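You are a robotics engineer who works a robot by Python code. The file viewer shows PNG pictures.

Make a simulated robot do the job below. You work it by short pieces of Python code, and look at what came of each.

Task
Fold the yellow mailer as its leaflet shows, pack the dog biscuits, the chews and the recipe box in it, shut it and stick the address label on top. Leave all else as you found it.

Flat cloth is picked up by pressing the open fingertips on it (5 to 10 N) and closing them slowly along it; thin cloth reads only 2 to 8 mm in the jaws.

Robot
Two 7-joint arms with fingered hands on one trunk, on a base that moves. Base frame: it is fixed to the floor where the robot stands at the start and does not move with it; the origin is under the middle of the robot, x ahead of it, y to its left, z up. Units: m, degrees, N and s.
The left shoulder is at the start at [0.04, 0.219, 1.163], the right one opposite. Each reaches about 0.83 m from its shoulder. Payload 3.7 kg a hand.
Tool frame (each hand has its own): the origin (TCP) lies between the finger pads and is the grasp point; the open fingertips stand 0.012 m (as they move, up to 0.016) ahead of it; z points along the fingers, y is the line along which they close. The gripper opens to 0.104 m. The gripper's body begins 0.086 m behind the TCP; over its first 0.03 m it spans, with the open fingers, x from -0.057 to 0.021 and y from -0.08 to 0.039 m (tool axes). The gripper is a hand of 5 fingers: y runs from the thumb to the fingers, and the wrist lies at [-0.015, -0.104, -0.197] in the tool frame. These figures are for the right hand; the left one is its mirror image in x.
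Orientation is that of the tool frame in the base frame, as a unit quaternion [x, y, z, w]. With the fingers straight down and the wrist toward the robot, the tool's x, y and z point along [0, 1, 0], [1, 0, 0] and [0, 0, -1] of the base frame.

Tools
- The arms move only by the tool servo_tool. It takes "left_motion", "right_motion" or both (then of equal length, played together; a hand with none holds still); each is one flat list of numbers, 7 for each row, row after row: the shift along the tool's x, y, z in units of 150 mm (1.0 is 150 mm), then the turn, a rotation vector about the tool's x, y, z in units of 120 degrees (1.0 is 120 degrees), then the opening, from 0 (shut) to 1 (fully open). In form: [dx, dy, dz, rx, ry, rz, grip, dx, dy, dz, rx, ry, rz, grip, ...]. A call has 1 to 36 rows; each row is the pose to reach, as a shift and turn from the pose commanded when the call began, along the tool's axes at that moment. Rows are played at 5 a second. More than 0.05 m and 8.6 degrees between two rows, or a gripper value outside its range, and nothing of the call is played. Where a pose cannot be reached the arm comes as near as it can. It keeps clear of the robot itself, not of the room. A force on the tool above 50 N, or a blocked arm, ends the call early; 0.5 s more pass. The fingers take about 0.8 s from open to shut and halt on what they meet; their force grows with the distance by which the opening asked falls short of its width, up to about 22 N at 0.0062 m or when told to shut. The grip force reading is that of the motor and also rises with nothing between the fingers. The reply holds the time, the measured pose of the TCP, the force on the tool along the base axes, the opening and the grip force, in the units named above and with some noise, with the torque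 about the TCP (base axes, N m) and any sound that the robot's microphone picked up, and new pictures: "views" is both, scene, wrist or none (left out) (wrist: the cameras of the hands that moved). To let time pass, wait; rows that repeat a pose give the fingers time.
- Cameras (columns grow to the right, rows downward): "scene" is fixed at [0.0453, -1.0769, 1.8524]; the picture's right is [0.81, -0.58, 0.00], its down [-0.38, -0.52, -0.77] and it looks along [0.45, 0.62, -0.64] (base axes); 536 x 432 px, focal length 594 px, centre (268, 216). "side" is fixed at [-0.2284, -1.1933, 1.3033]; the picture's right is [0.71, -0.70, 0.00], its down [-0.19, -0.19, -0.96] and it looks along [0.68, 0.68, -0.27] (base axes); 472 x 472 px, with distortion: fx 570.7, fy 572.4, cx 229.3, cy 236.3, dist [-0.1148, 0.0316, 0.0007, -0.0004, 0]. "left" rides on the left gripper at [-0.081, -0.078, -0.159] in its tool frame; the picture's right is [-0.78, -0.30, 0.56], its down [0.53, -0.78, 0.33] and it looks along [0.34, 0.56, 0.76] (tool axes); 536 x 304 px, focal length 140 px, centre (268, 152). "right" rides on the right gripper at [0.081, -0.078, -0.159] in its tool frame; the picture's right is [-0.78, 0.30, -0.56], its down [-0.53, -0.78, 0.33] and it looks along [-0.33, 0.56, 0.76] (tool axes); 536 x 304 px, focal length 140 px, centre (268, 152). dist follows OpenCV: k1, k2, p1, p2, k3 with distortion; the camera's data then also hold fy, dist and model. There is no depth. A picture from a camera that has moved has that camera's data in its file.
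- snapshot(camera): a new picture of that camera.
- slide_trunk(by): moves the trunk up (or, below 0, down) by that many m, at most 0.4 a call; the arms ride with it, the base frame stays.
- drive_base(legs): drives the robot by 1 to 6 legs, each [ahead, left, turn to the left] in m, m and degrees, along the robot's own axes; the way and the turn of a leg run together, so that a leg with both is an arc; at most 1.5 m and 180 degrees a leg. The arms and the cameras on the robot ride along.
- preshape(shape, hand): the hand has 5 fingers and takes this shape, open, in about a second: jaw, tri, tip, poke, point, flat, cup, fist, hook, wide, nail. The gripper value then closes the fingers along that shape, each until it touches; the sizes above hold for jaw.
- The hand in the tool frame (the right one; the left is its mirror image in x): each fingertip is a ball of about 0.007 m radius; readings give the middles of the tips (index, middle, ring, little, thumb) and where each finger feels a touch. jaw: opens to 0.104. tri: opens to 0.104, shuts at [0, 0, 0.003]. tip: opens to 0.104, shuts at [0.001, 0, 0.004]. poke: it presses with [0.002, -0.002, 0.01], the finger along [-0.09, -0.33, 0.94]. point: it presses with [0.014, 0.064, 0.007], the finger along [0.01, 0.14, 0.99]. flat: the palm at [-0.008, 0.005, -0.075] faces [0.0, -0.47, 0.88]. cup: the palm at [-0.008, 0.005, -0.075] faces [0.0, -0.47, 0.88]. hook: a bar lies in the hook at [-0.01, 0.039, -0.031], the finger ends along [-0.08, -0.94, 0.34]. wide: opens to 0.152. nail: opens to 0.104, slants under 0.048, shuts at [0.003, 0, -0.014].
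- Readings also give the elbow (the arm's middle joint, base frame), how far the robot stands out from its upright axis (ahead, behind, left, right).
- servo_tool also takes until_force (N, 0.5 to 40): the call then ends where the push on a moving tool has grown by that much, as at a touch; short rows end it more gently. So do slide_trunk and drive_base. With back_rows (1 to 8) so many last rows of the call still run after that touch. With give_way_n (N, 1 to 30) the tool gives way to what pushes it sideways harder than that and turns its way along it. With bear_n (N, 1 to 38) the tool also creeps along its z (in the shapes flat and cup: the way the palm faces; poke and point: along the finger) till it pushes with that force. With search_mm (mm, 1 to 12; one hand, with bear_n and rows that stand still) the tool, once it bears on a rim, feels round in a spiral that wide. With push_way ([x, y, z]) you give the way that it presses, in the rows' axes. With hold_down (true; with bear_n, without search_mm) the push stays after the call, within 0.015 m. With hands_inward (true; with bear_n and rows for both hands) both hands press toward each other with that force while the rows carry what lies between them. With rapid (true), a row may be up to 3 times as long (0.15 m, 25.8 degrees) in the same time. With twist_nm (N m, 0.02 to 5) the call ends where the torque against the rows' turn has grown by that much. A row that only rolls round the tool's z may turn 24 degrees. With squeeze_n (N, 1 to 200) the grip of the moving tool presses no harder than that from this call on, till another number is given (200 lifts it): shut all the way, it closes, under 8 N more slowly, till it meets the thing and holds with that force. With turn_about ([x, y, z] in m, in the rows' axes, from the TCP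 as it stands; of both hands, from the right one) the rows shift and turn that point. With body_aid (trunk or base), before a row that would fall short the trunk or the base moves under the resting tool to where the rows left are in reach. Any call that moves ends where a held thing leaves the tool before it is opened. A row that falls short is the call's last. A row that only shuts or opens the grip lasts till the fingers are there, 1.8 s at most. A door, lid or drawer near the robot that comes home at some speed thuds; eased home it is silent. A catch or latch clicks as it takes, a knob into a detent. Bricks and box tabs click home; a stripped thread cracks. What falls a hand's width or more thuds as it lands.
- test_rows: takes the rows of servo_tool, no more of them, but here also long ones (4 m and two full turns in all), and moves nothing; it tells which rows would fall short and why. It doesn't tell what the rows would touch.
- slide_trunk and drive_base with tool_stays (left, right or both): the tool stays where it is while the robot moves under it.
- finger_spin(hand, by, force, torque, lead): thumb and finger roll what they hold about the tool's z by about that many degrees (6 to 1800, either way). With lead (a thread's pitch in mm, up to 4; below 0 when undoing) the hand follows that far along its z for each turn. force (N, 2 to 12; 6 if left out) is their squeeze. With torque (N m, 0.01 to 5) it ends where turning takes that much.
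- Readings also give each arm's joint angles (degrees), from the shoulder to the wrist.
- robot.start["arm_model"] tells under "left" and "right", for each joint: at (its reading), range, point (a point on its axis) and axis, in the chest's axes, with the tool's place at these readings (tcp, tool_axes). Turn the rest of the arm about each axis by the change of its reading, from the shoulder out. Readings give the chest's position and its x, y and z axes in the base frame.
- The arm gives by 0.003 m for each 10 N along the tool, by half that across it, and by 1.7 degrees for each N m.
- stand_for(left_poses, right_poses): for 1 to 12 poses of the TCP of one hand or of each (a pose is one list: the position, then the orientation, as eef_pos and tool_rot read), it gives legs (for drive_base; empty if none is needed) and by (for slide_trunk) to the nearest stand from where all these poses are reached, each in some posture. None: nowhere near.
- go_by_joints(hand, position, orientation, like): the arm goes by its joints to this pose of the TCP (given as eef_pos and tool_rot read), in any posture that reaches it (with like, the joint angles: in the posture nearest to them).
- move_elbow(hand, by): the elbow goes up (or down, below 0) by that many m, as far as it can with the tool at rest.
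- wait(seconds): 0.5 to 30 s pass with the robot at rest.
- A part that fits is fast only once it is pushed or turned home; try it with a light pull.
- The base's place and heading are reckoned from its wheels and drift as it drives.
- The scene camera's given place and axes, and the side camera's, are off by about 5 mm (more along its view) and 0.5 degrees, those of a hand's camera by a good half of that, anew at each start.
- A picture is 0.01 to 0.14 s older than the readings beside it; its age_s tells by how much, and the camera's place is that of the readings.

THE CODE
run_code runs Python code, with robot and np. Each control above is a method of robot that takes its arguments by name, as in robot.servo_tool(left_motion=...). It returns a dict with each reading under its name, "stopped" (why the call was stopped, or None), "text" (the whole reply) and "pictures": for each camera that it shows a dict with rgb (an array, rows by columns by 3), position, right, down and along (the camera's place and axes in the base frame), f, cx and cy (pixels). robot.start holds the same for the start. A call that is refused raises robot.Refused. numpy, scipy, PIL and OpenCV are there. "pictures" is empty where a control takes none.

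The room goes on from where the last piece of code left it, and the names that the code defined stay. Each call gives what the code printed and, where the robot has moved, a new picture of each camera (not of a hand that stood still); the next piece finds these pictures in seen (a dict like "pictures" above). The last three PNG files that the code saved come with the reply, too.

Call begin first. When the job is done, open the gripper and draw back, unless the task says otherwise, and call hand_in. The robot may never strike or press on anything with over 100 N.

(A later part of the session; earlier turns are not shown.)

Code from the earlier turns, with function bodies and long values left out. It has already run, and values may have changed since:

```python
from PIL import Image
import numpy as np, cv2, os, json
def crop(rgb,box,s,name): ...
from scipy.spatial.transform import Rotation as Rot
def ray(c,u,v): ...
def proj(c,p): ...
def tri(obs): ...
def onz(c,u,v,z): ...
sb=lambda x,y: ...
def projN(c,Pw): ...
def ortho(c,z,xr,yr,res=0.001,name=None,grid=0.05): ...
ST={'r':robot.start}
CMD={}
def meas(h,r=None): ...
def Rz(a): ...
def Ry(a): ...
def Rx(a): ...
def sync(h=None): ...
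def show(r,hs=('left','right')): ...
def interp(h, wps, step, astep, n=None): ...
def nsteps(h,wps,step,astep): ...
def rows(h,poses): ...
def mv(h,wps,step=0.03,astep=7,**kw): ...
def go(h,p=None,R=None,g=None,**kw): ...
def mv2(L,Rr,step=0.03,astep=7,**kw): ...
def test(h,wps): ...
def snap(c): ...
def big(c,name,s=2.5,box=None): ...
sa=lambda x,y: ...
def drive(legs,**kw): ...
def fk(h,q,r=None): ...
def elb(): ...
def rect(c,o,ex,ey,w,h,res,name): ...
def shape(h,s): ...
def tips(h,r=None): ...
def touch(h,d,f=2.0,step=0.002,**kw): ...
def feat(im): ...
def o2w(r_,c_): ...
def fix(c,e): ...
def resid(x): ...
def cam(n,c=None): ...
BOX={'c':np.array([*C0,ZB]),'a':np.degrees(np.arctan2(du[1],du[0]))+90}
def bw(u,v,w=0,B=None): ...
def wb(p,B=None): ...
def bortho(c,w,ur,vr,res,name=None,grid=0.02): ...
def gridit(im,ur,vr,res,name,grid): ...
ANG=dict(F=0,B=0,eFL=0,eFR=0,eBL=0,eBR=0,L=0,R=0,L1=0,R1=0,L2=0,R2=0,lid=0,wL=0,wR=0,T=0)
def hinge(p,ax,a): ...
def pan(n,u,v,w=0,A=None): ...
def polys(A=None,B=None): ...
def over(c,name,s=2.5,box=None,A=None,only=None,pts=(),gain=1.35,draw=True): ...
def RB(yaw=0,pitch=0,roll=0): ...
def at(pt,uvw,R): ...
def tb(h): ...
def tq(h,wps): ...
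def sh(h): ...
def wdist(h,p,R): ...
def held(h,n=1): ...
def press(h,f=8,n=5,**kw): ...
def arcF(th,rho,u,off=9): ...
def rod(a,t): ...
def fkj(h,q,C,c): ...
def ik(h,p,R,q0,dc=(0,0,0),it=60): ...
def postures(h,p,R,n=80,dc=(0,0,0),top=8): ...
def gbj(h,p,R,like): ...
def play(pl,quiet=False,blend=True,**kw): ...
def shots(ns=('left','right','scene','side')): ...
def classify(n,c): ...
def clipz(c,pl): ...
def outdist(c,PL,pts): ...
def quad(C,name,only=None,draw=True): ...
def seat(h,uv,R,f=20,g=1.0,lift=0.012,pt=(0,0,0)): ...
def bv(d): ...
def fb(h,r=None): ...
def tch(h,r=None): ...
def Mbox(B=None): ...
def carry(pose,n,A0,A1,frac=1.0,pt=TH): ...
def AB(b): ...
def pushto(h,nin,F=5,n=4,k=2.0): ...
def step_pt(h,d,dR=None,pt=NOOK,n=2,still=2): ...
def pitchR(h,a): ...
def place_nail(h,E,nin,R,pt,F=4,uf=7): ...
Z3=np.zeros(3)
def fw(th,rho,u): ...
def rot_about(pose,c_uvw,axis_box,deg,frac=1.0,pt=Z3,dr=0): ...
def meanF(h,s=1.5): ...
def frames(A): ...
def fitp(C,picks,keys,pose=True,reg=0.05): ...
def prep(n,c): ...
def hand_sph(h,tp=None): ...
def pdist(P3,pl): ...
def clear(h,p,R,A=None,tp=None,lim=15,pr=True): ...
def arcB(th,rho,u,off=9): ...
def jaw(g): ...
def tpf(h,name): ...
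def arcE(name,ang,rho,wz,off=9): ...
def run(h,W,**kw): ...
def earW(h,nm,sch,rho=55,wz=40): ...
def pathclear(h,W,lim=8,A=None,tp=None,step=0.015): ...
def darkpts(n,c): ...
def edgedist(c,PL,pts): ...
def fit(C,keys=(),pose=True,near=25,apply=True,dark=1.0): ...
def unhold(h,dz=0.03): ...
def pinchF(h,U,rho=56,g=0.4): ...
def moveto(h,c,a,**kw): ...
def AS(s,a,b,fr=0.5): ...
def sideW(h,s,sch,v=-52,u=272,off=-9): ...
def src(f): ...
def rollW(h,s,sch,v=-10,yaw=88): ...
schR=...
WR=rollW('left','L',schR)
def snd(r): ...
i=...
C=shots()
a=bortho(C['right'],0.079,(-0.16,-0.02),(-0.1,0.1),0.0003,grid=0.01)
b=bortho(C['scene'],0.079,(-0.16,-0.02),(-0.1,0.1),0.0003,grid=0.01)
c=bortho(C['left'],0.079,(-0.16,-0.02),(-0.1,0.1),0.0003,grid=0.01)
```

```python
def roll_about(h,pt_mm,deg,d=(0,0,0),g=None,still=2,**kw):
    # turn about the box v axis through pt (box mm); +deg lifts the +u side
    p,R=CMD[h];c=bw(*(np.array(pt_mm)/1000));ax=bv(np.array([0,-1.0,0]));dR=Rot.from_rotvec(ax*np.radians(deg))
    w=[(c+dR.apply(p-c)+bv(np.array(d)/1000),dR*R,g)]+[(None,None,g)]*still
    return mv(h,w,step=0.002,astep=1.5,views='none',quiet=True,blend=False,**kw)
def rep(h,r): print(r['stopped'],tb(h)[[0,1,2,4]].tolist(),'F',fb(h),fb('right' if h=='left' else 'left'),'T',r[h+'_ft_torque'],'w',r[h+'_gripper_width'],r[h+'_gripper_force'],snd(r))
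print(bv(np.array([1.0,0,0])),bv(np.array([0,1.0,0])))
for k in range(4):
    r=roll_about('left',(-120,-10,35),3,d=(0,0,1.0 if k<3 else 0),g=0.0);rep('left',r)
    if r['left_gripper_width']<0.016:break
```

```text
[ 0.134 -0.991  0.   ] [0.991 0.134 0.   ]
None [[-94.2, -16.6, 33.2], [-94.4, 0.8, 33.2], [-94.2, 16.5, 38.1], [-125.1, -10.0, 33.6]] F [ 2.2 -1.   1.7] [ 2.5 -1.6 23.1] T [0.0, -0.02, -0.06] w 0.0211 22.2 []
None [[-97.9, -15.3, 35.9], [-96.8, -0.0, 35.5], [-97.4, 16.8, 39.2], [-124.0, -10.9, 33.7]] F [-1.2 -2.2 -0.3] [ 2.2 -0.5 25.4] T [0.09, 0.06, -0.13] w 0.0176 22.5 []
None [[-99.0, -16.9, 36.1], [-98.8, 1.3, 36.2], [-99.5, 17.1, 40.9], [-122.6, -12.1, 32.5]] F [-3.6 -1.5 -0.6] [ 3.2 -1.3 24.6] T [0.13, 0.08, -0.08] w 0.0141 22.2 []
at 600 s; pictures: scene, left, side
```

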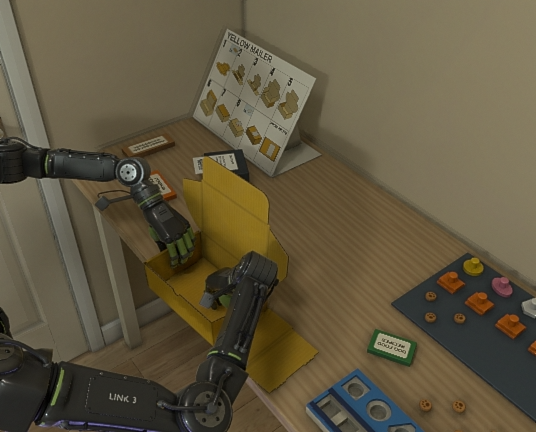

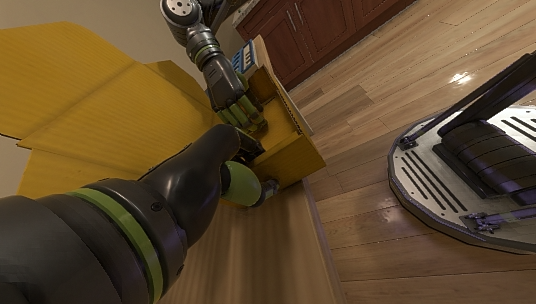

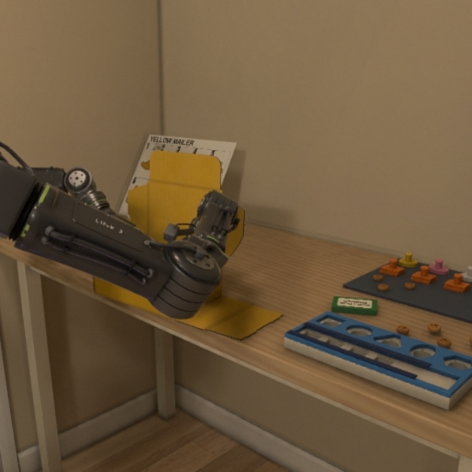

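```python
for k,(dg,d) in enumerate([(0,(-2.5,0,0)),(2,(-1.5,0,0)),(2,(-1,0,0))]):
    r=roll_about('left',(-120,-10,35),dg,d=d,g=0.0);rep('left',r)
    if snd(r):break
C=shots()
a=bortho(C['right'],0.001,(-0.16,-0.02),(-0.1,0.1),0.0003,grid=0.01);b=bortho(C['scene'],0.001,(-0.16,-0.02),(-0.1,0.1),0.0003,grid=0.01)
Image.fromarray(np.clip(np.hstack([a,b])*1.5,0,255).astype(np.uint8)).save('a.png');quad(C,'q.png',draw=False)
```

```text
None [[-105.1, -14.6, 35.3], [-104.4, 1.0, 35.6], [-102.2, 17.0, 39.9], [-123.8, -9.8, 33.5]] F [-0.4 -1.8  0. ] [ 1.6 -0.  22.5] T [0.1, 0.07, -0.16] w 0.008 21.9 []
None [[-103.6, -15.0, 35.4], [-104.8, 0.8, 35.8], [-102.8, 17.8, 40.1], [-122.7, -9.3, 33.1]] F [ 3.1 -0.8 -0.4] [ 2.8 -0.3 24.3] T [0.13, 0.06, -0.19] w 0.0076 22.2 []
None [[-104.7, -16.5, 35.9], [-104.9, -0.7, 37.7], [-103.1, 16.3, 42.0], [-122.6, -10.8, 34.3]] F [ 3.5 -0.2 -0.3] [ 0.8 -1.8 24.3] T [0.18, 0.07, -0.27] w 0.0073 21.9 []
at 604 s; pictures: scene, left, side, a.png, q.png
```

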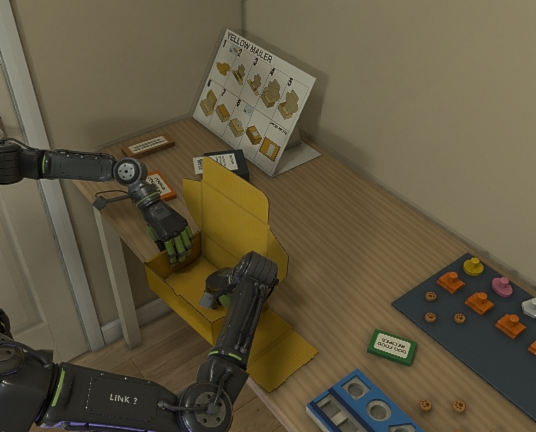

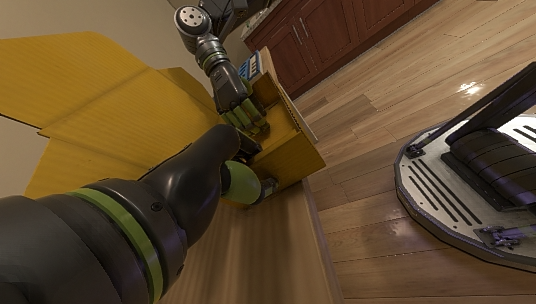

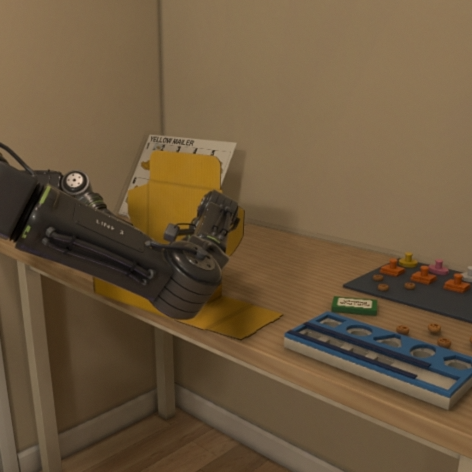

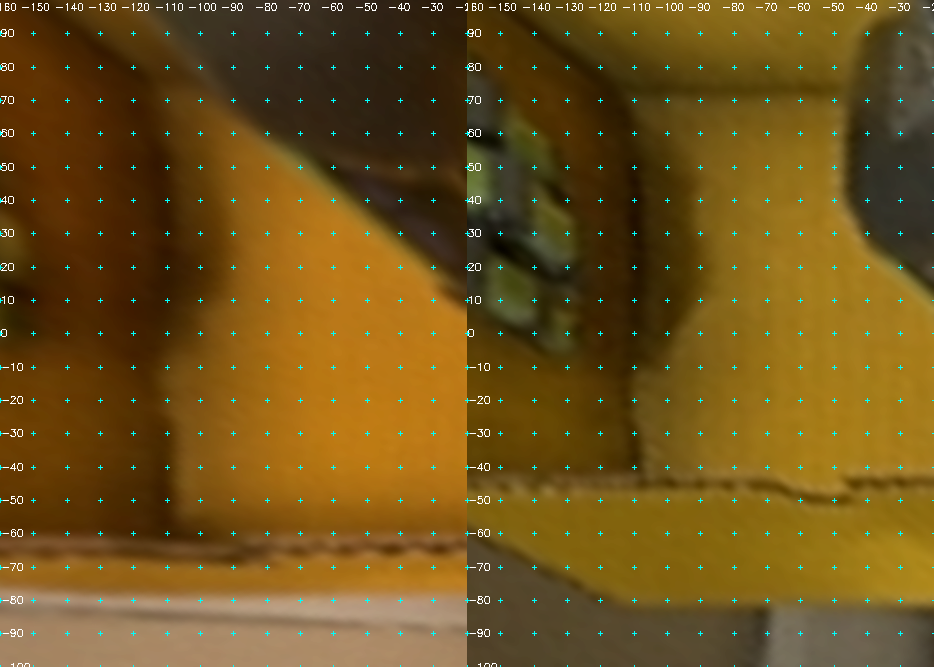

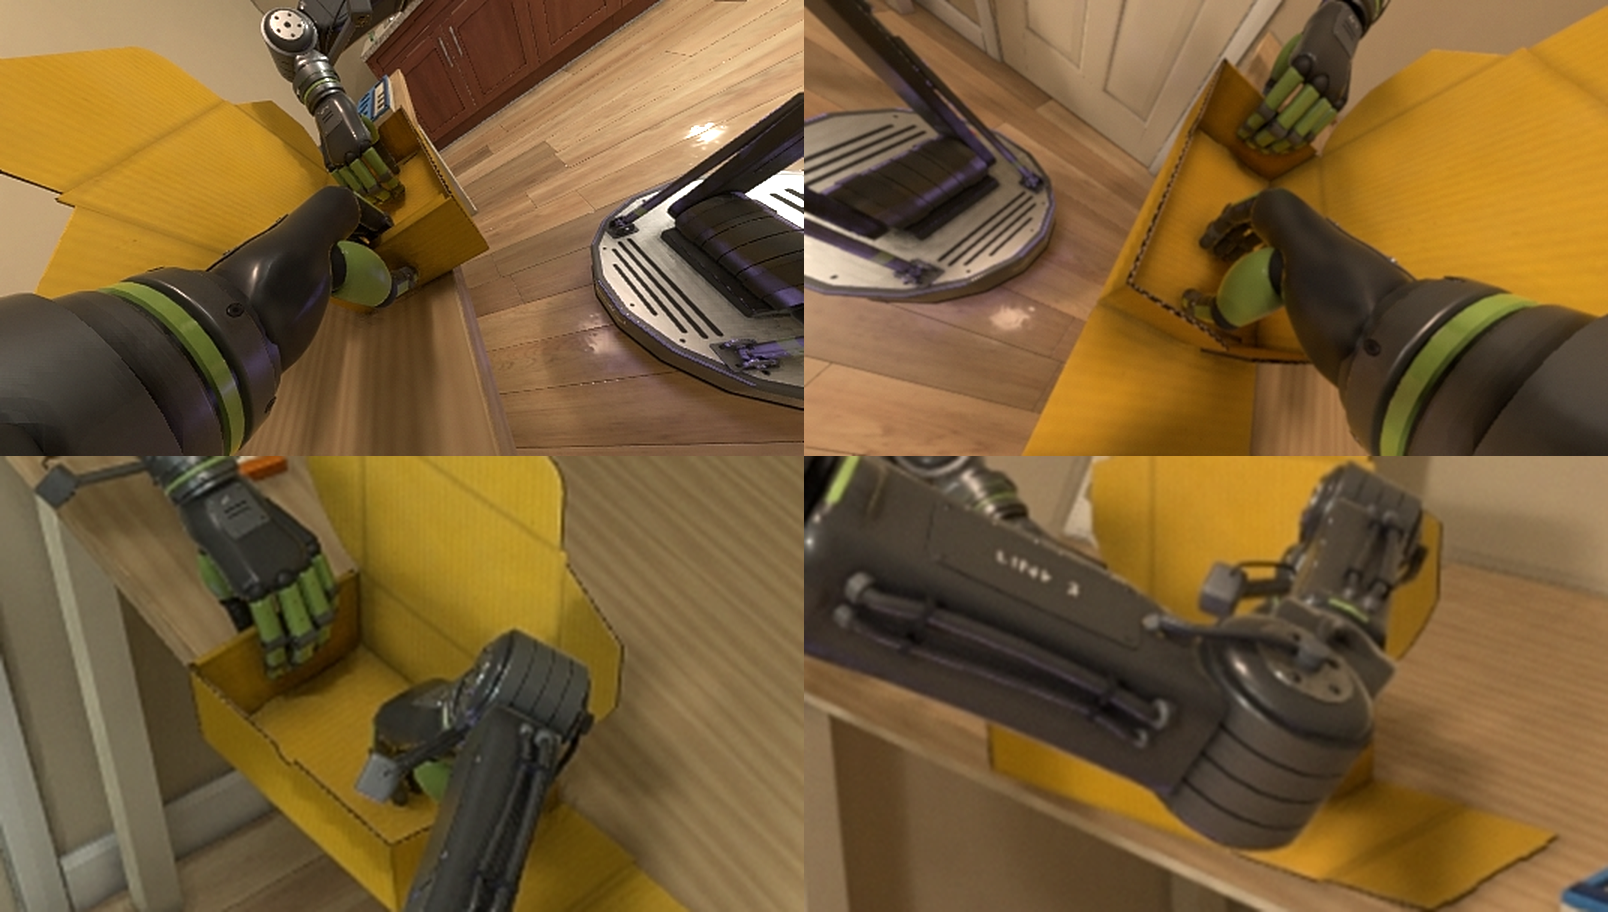

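```python
print(list(ST['r'].keys()))
KN=('time','left_','right_','trunk travel','robot x','stands out','chest','left joints','right joints')
def snd(r): return [l for l in r['text'].split('\n') if l.strip() and not l.startswith(KN)]
for k,(dg,d) in enumerate([(-3,(1.5,0,0)),(-3,(0,0,-0.5)),(-3,(0,0,-0.5)),(-3,(0,0,-0.5)),(-3,(0,0,0)),(-3,(0,0,0))]):
    r=roll_about('left',(-118,-10,35),dg,d=d,g=0.0);rep('left',r)
    if any('lick' in l for l in snd(r)):break
```

```text
['stopped', 'text', 'time', 'left_eef_pos', 'left_tool_rot', 'left_contact_force', 'left_mean force', 'left_ft_torque', 'left_gripper_width', 'left_gripper_force', 'left_shape', 'left_fingertips', 'left_touch', 'left_joint angles', 'left_elbow', 'right_eef_pos', 'right_tool_rot', 'right_contact_force', 'right_mean force', 'right_still pressing with', 'right_ft_torque', 'right_gripper_width', 'right_gripper_force', 'right_shape', 'right_fingertips', 'right_touch', 'right_joint angles', 'right_elbow', "left joints allow a turn about the tool's z of", 'trunk travel left (down, up)', 'robot x, y, heading', 'stands out', 'chest position', 'chest axes', 'pictures']
None [[-105.2, -15.9, 37.0], [-104.1, -0.0, 37.3], [-102.9, 16.3, 41.7], [-122.7, -10.8, 34.9]] F [ 1.6 -0.8  0.4] [ 1.7 -1.  24. ] T [0.08, 0.03, -0.23] w 0.0071 22.2 []
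None [[-105.2, -15.6, 36.4], [-104.1, 0.2, 36.6], [-102.6, 16.6, 41.0], [-122.9, -10.5, 35.3]] F [ 1.8 -2.4  0.2] [ 3.  -1.3 23.2] T [0.04, 0.02, -0.17] w 0.0069 22.0 []
None [[-105.1, -15.4, 35.5], [-104.1, 0.4, 35.8], [-102.5, 16.8, 40.1], [-122.8, -10.5, 35.5]] F [ 2.3 -1.   0. ] [ 1.4 -1.3 23.5] T [0.04, 0.06, -0.14] w 0.0069 21.7 []
None [[-104.4, -15.1, 35.2], [-103.2, -0.4, 35.2], [-102.6, 17.4, 39.1], [-122.0, -10.0, 36.0]] F [ 1.2 -2.   0.5] [ 1.2 -1.  24.3] T [0.01, -0.03, -0.14] w 0.0065 21.4 []
None [[-104.3, -15.3, 34.8], [-103.9, 1.1, 35.5], [-102.4, 17.2, 38.7], [-123.3, -10.7, 35.2]] F [ 2.  -1.   0.9] [ 2.8 -1.3 24.1] T [-0.01, 0.04, -0.07] w 0.0064 21.5 []
None [[-104.2, -15.1, 34.0], [-103.2, -0.1, 33.9], [-102.2, 17.3, 37.9], [-123.2, -10.6, 35.4]] F [ 2.1 -1.2  0.5] [ 0.5 -0.7 22.7] T [-0.04, 0.03, -0.11] w 0.0064 22.5 []
at 609 s; pictures: scene, left, side
```

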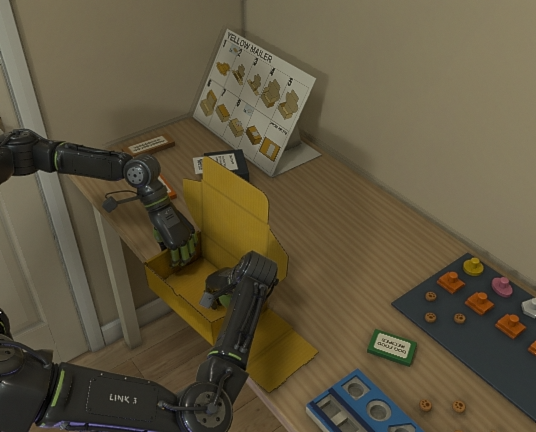

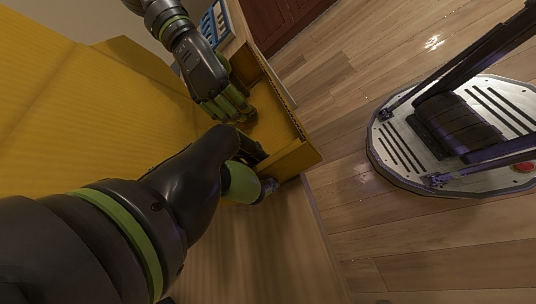

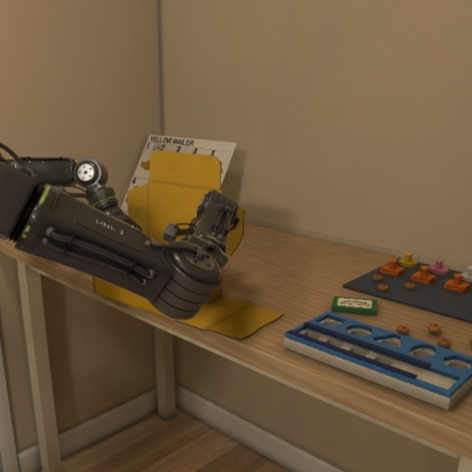

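```python
r=roll_about('left',(-118,-10,35),3,d=(2,0,0),g=0.0);rep('left',r)
sync('left')
r=mv('left',[(None,None,0.12),(None,None,0.2),(None,None,0.2)],views='none',quiet=True,blend=False);rep('left',r);print(tch('left'))
r=mv('left',[(None,None,0.35),(None,None,0.35)],views='none',quiet=True,blend=False);rep('left',r);print(tch('left'))
C=shots()
a=bortho(C['right'],0.001,(-0.16,-0.02),(-0.1,0.1),0.0003,grid=0.01);b=bortho(C['scene'],0.001,(-0.16,-0.02),(-0.1,0.1),0.0003,grid=0.01)
Image.fromarray(np.clip(np.hstack([a,b])*1.5,0,255).astype(np.uint8)).save('a.png');quad(C,'q.png',draw=False)
```

```text
None [[-105.4, -13.6, 34.9], [-104.4, 1.6, 34.7], [-105.2, 17.9, 38.2], [-124.8, -9.8, 35.3]] F [ 0.   1.1 -0.2] [ 2.2 -2.3 24.2] T [0.01, 0.05, -0.09] w 0.0062 22.4 []
None [[-97.4, -14.6, 32.6], [-97.2, 2.7, 33.3], [-96.8, 19.2, 37.0], [-133.1, -10.2, 36.1]] F [0.4 0.7 0.9] [ 2.3 -0.5 23.5] T [0.01, 0.02, -0.01] w 0.0201 0.0 ['heard: click, click']
-
None [[-89.4, -14.4, 33.1], [-89.6, 2.9, 33.3], [-89.4, 19.4, 37.0], [-140.1, -9.7, 35.2]] F [-0.5  0.9 -1.4] [ 3.1 -1.  24.2] T [-0.01, -0.01, -0.02] w 0.0354 0.0 []
-
at 612 s; pictures: scene, left, side, a.png, q.png
```

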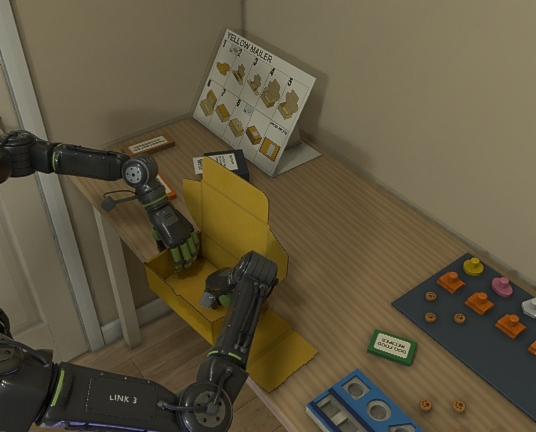

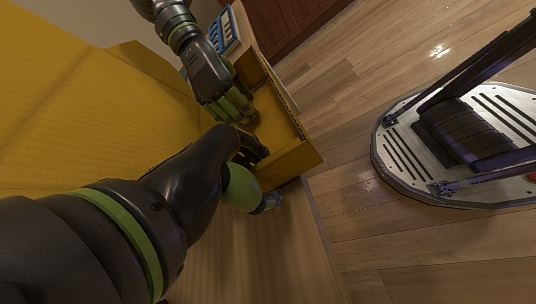

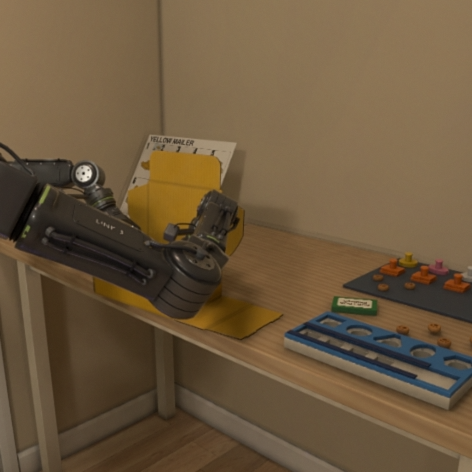

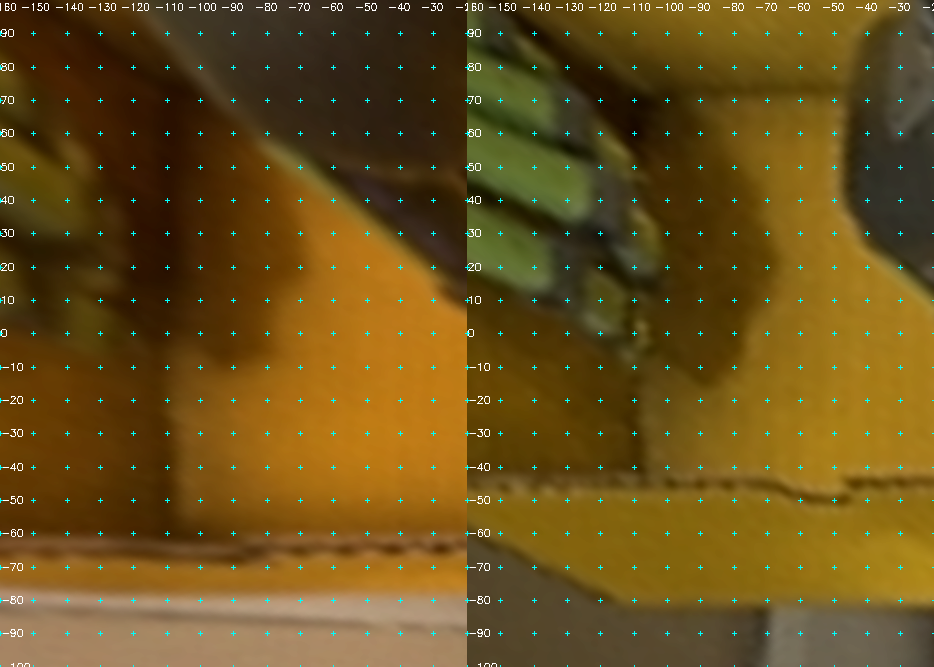

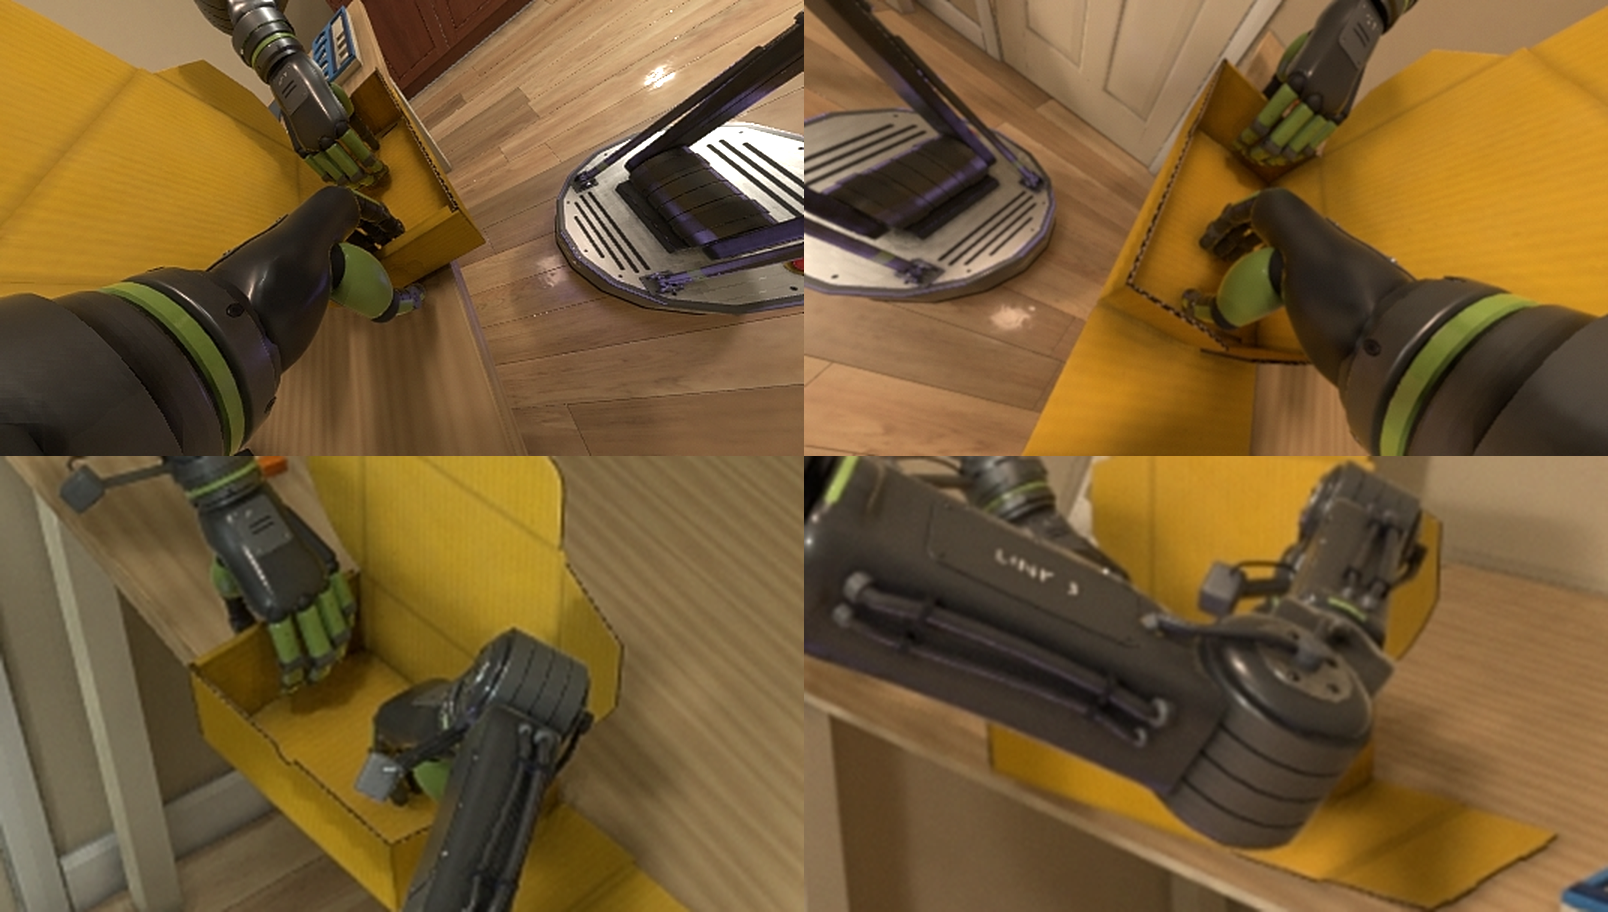

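```python
ANG.update(L=90,L1=90,L2=90,eFL=90,eBL=90)
sync('left')
R=RB(-90,3)
run('left',[(at(Z3,(-114,-10,40),R),R,0.35)],step=0.005,astep=2,quiet=True,until_force=5)
r=mv('left',[(None,None,0.15),(None,None,0.0),(None,None,0.0)],views='none',quiet=True,squeeze_n=16,blend=False);rep('left',r)
unhold('right',0.03)
R=CMD['right'][1]
r=run('right',[(at(Z3,(60,-15,125),R),R)],step=0.015,quiet=True,until_force=5);print(r['stopped'],snd(r))
R=RB(60,15)
r=run('right',[(at(Z3,(120,-40,170),R),R)],step=0.02,quiet=True,until_force=5);print(r['stopped'],snd(r));elb()
C=shots();fit(C,['F','B','lid','wR','wL','eFR','eBR'],near=12);quad(C,'q.png',draw=False);quad(C,'q2.png')
```

```text
None [[-104.5, -16.2, 37.2], [-103.3, -0.6, 36.2], [-102.8, 17.2, 39.0], [-122.5, -10.9, 36.1]] F [-2.2  0.6 -0.2] [ 2.9 -0.1 23.9] T [-0.01, 0.05, -0.09] w 0.0095 16.0 []
None []
None []
 elbows [0.2304, 0.1703, 1.0894] [0.2026, -0.6991, 1.0607] 
 qL [65.0, 44.5, -73.0, 94.1, 98.6, -58.9, -43.2] qR [52.6, 46.7, -38.8, 108.1, 89.3, -68.3, -21.2] trunk [-0.423, 0.048]
fit: d= [ 4.  -1.9] da=1.9 {'F': 88.1, 'B': 98.0, 'lid': -16.9, 'wR': 3.9, 'wL': -6.8, 'eFR': 75.3, 'eBR': 75.5} c [ 0.4756 -0.2568  0.852 ] a 9.6 cost 423
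at 626 s; pictures: scene, right, left, side, q.png, q2.png
```

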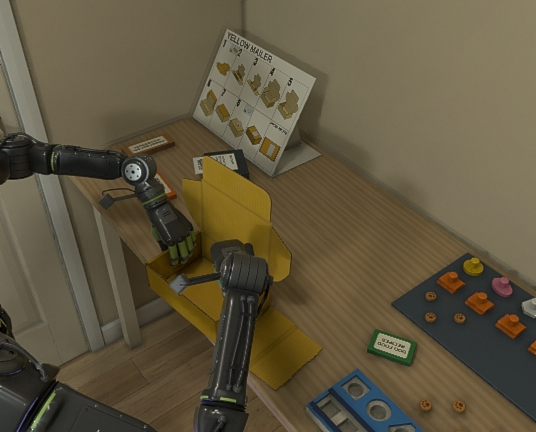

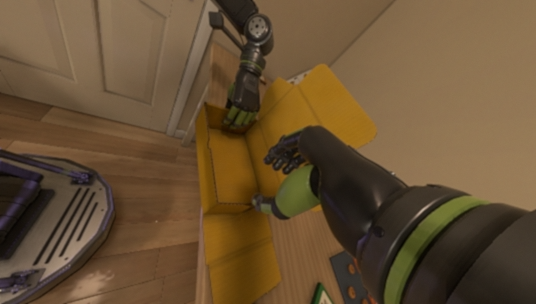

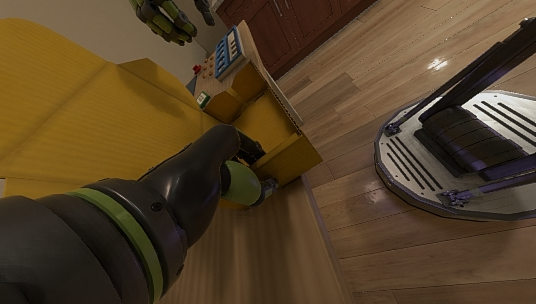

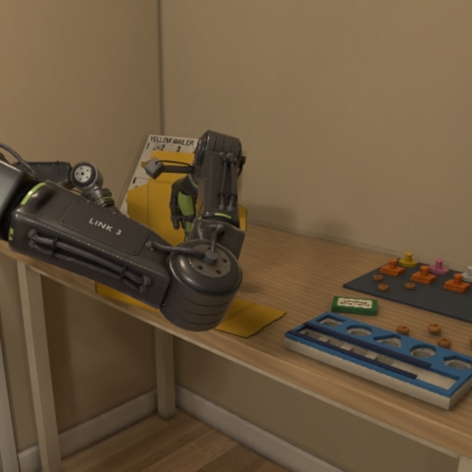

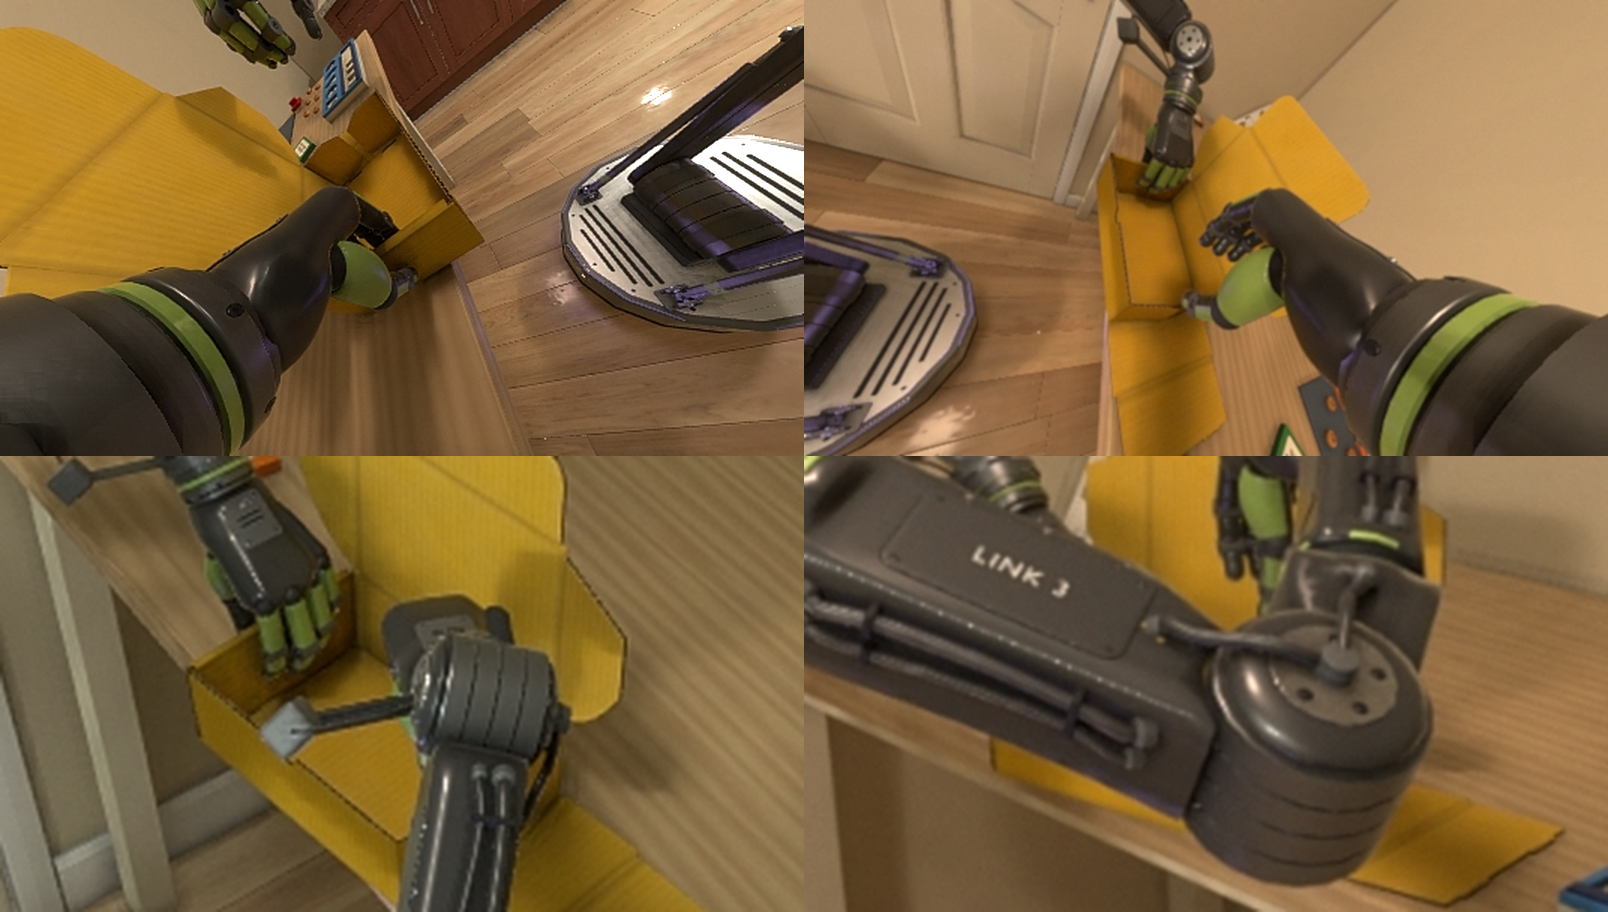

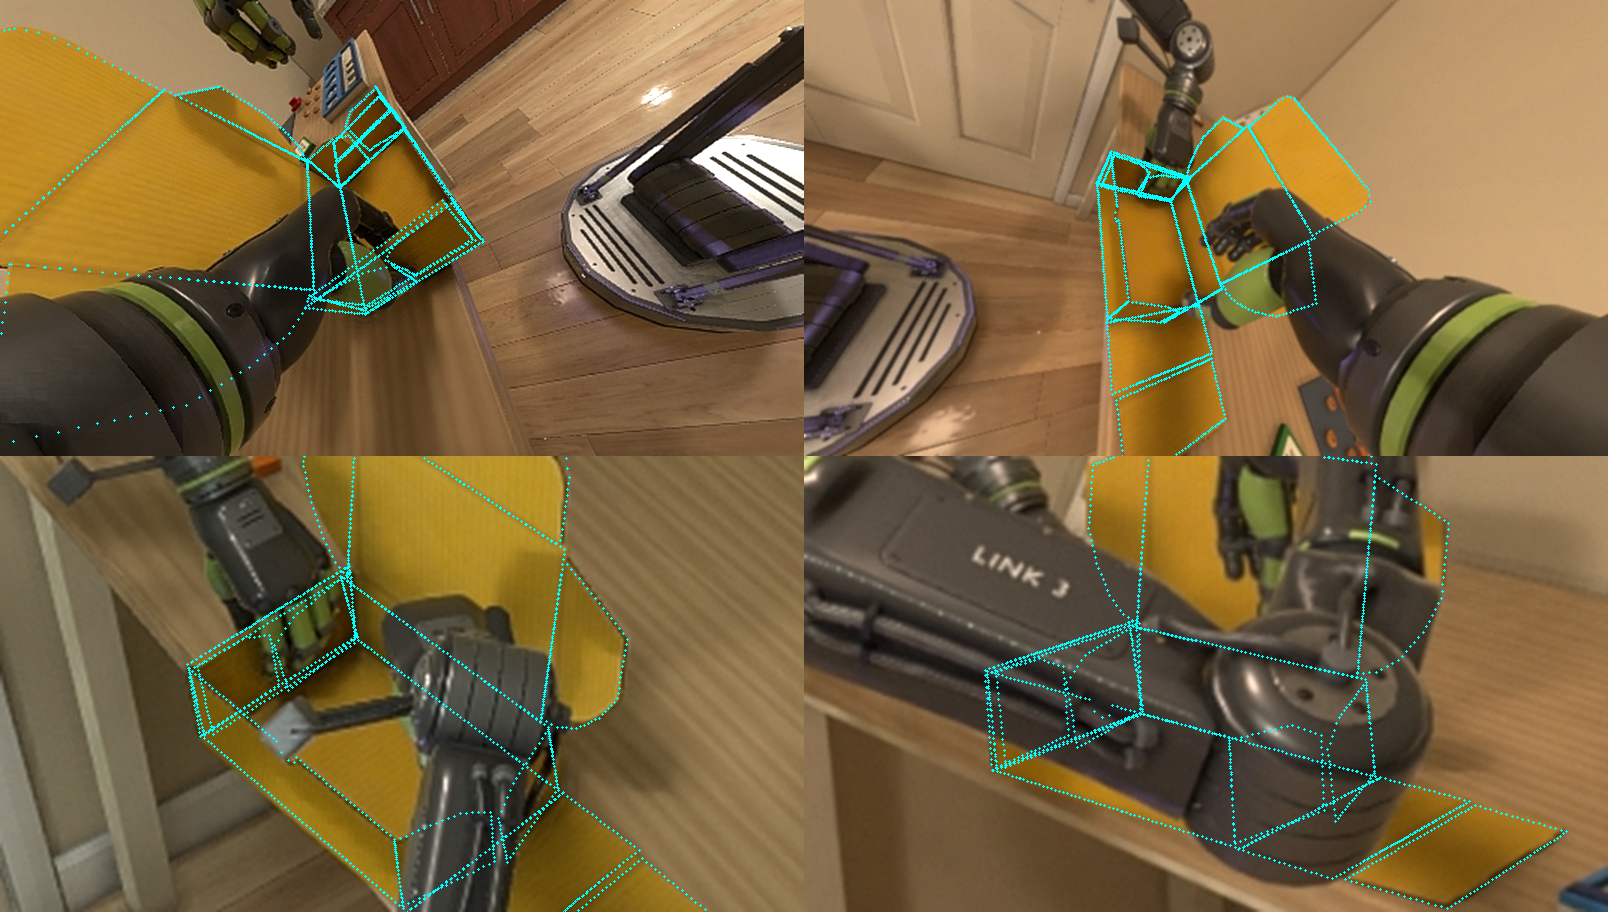

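```python
ANG.update(B=90,lid=-3,wR=6,wL=-3,eFR=80,eBR=79)
fit(C,['lid','wR','wL'],near=12)
R=RB(50,15)
run('right',[(at(Z3,(190,-70,190),R),R)],step=0.02,quiet=True,until_force=5)
r=moveto('left',(0.472,-0.225),3.0,quiet=True);rep('left',r)
r=moveto('left',(0.470,-0.195),-5.0,quiet=True);rep('left',r)
C=shots();quad(C,'q2.png');elb()
```

```text
fit: d= [-0.  -0.4] da=-0.0 {'lid': -5.8, 'wR': 8.6, 'wL': -2.0} c [ 0.4756 -0.2572  0.852 ] a 9.6 cost 433
None [[-106.0, -16.9, 36.6], [-105.7, -0.2, 36.1], [-107.2, 16.6, 38.5], [-126.2, -11.3, 36.6]] F [ 0.   0.2 -1.3] [-0.3  0.7  0. ] T [0.0, -0.01, -0.04] w 0.0091 15.7 []
None [[-105.2, -16.7, 35.9], [-104.8, 0.0, 35.4], [-107.2, 16.9, 37.8], [-125.4, -11.0, 35.7]] F [ 0.5  0.2 -0.6] [ 0.  -0.1  0. ] T [0.01, 0.01, 0.03] w 0.0091 15.7 []
 elbows [0.2351, 0.1636, 1.0906] [0.1528, -0.7455, 1.0853] 
 qL [65.4, 43.3, -68.6, 77.3, 109.7, -75.2, -71.7] qR [47.7, 59.2, -31.0, 111.6, 94.9, -66.9, -20.6] trunk [-0.423, 0.048]
at 634 s; pictures: scene, right, left, side, q2.png
```

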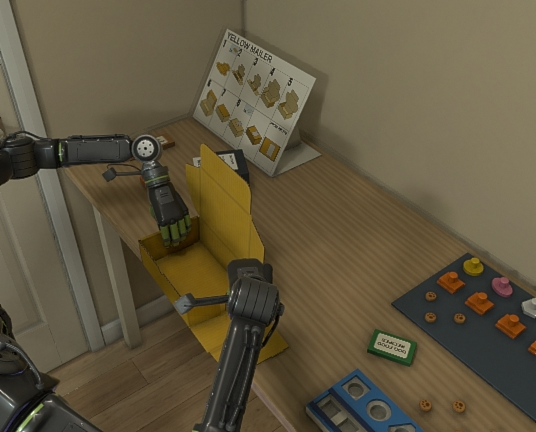

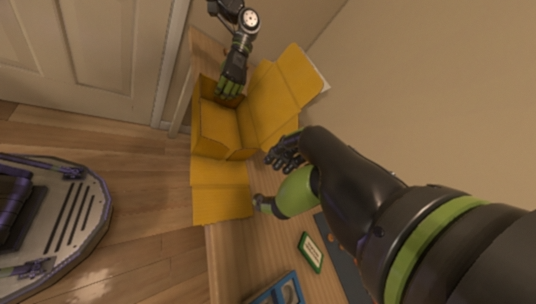

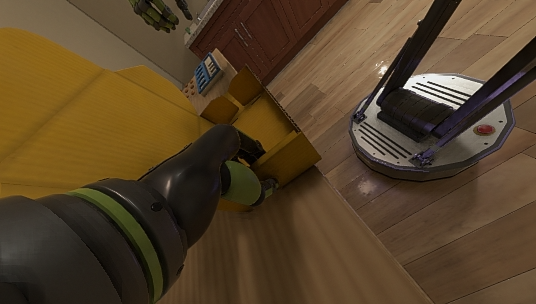

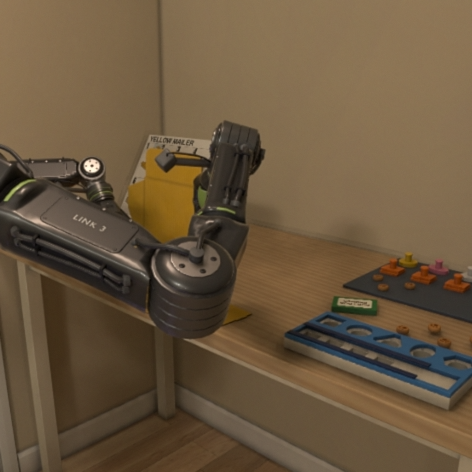

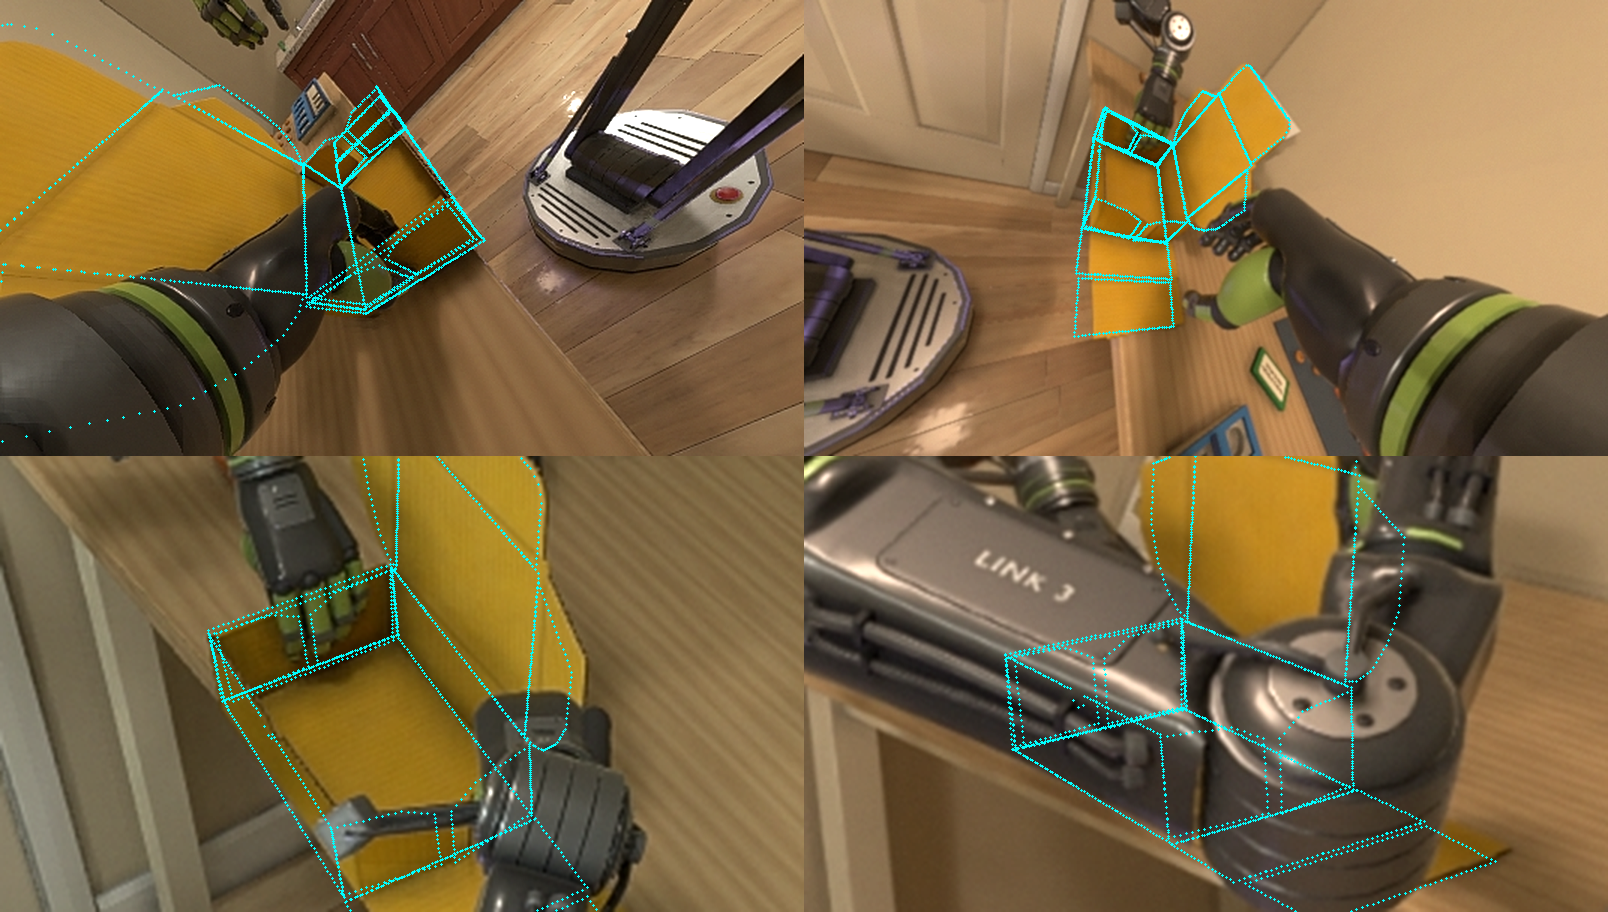

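```python
BOX.update(c=BOX['c']+[0.006,0,0],a=BOX['a']+3)
fit(C,['lid','wR','wL'],near=12)
r=moveto('left',(0.468,-0.195),-5.5,quiet=True);rep('left',r)
r=mv('left',[(None,None,0.2),(None,None,0.35),(None,None,0.35)],views='none',quiet=True,squeeze_n=200);rep('left',r)
R=CMD['left'][1]
r=run('left',[(CMD['left'][0]+[0,0,0.085],R)],step=0.015,quiet=True,until_force=4);print(r['stopped'])
C=shots();fit(C,['lid','wR','wL','eFR','eBR'],near=12);quad(C,'q2.png');elb()
```

```text
fit: d= [-0.7 -1.7] da=0.2 {'lid': -5.0, 'wR': 1.3, 'wL': -2.3} c [ 0.4753 -0.1967  0.852 ] a -1.8 cost 855
None [[-107.7, -16.0, 35.9], [-106.4, 0.6, 35.3], [-107.8, 17.7, 37.7], [-126.9, -9.2, 36.3]] F [-1.   0.2 -0.2] [-0.4 -0.  -0.2] T [-0.03, -0.01, 0.04] w 0.0094 16.3 []
None [[-93.2, -18.3, 35.7], [-90.5, -1.2, 36.1], [-89.4, 15.6, 39.5], [-143.2, -6.5, 35.0]] F [ 0.2  0.1 -1.1] [ 0.1 -1.7  0.1] T [0.0, 0.03, 0.0] w 0.0343 0.1 []
None
fit: d= [6.  1.3] da=3.1 {'lid': -5.1, 'wR': 4.8, 'wL': -4.0, 'eFR': 79.3, 'eBR': 88.0} c [ 0.474  -0.1937  0.852 ] a -2.4 cost 957
 elbows [0.2463, 0.164, 1.1255] [0.1516, -0.7441, 1.0845] 
 qL [73.8, 43.2, -66.4, 78.0, 113.2, -84.9, -68.3] qR [47.3, 59.4, -31.0, 111.7, 94.9, -66.7, -20.8] trunk [-0.423, 0.048]
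at 640 s; pictures: scene, left, side, q2.png
```

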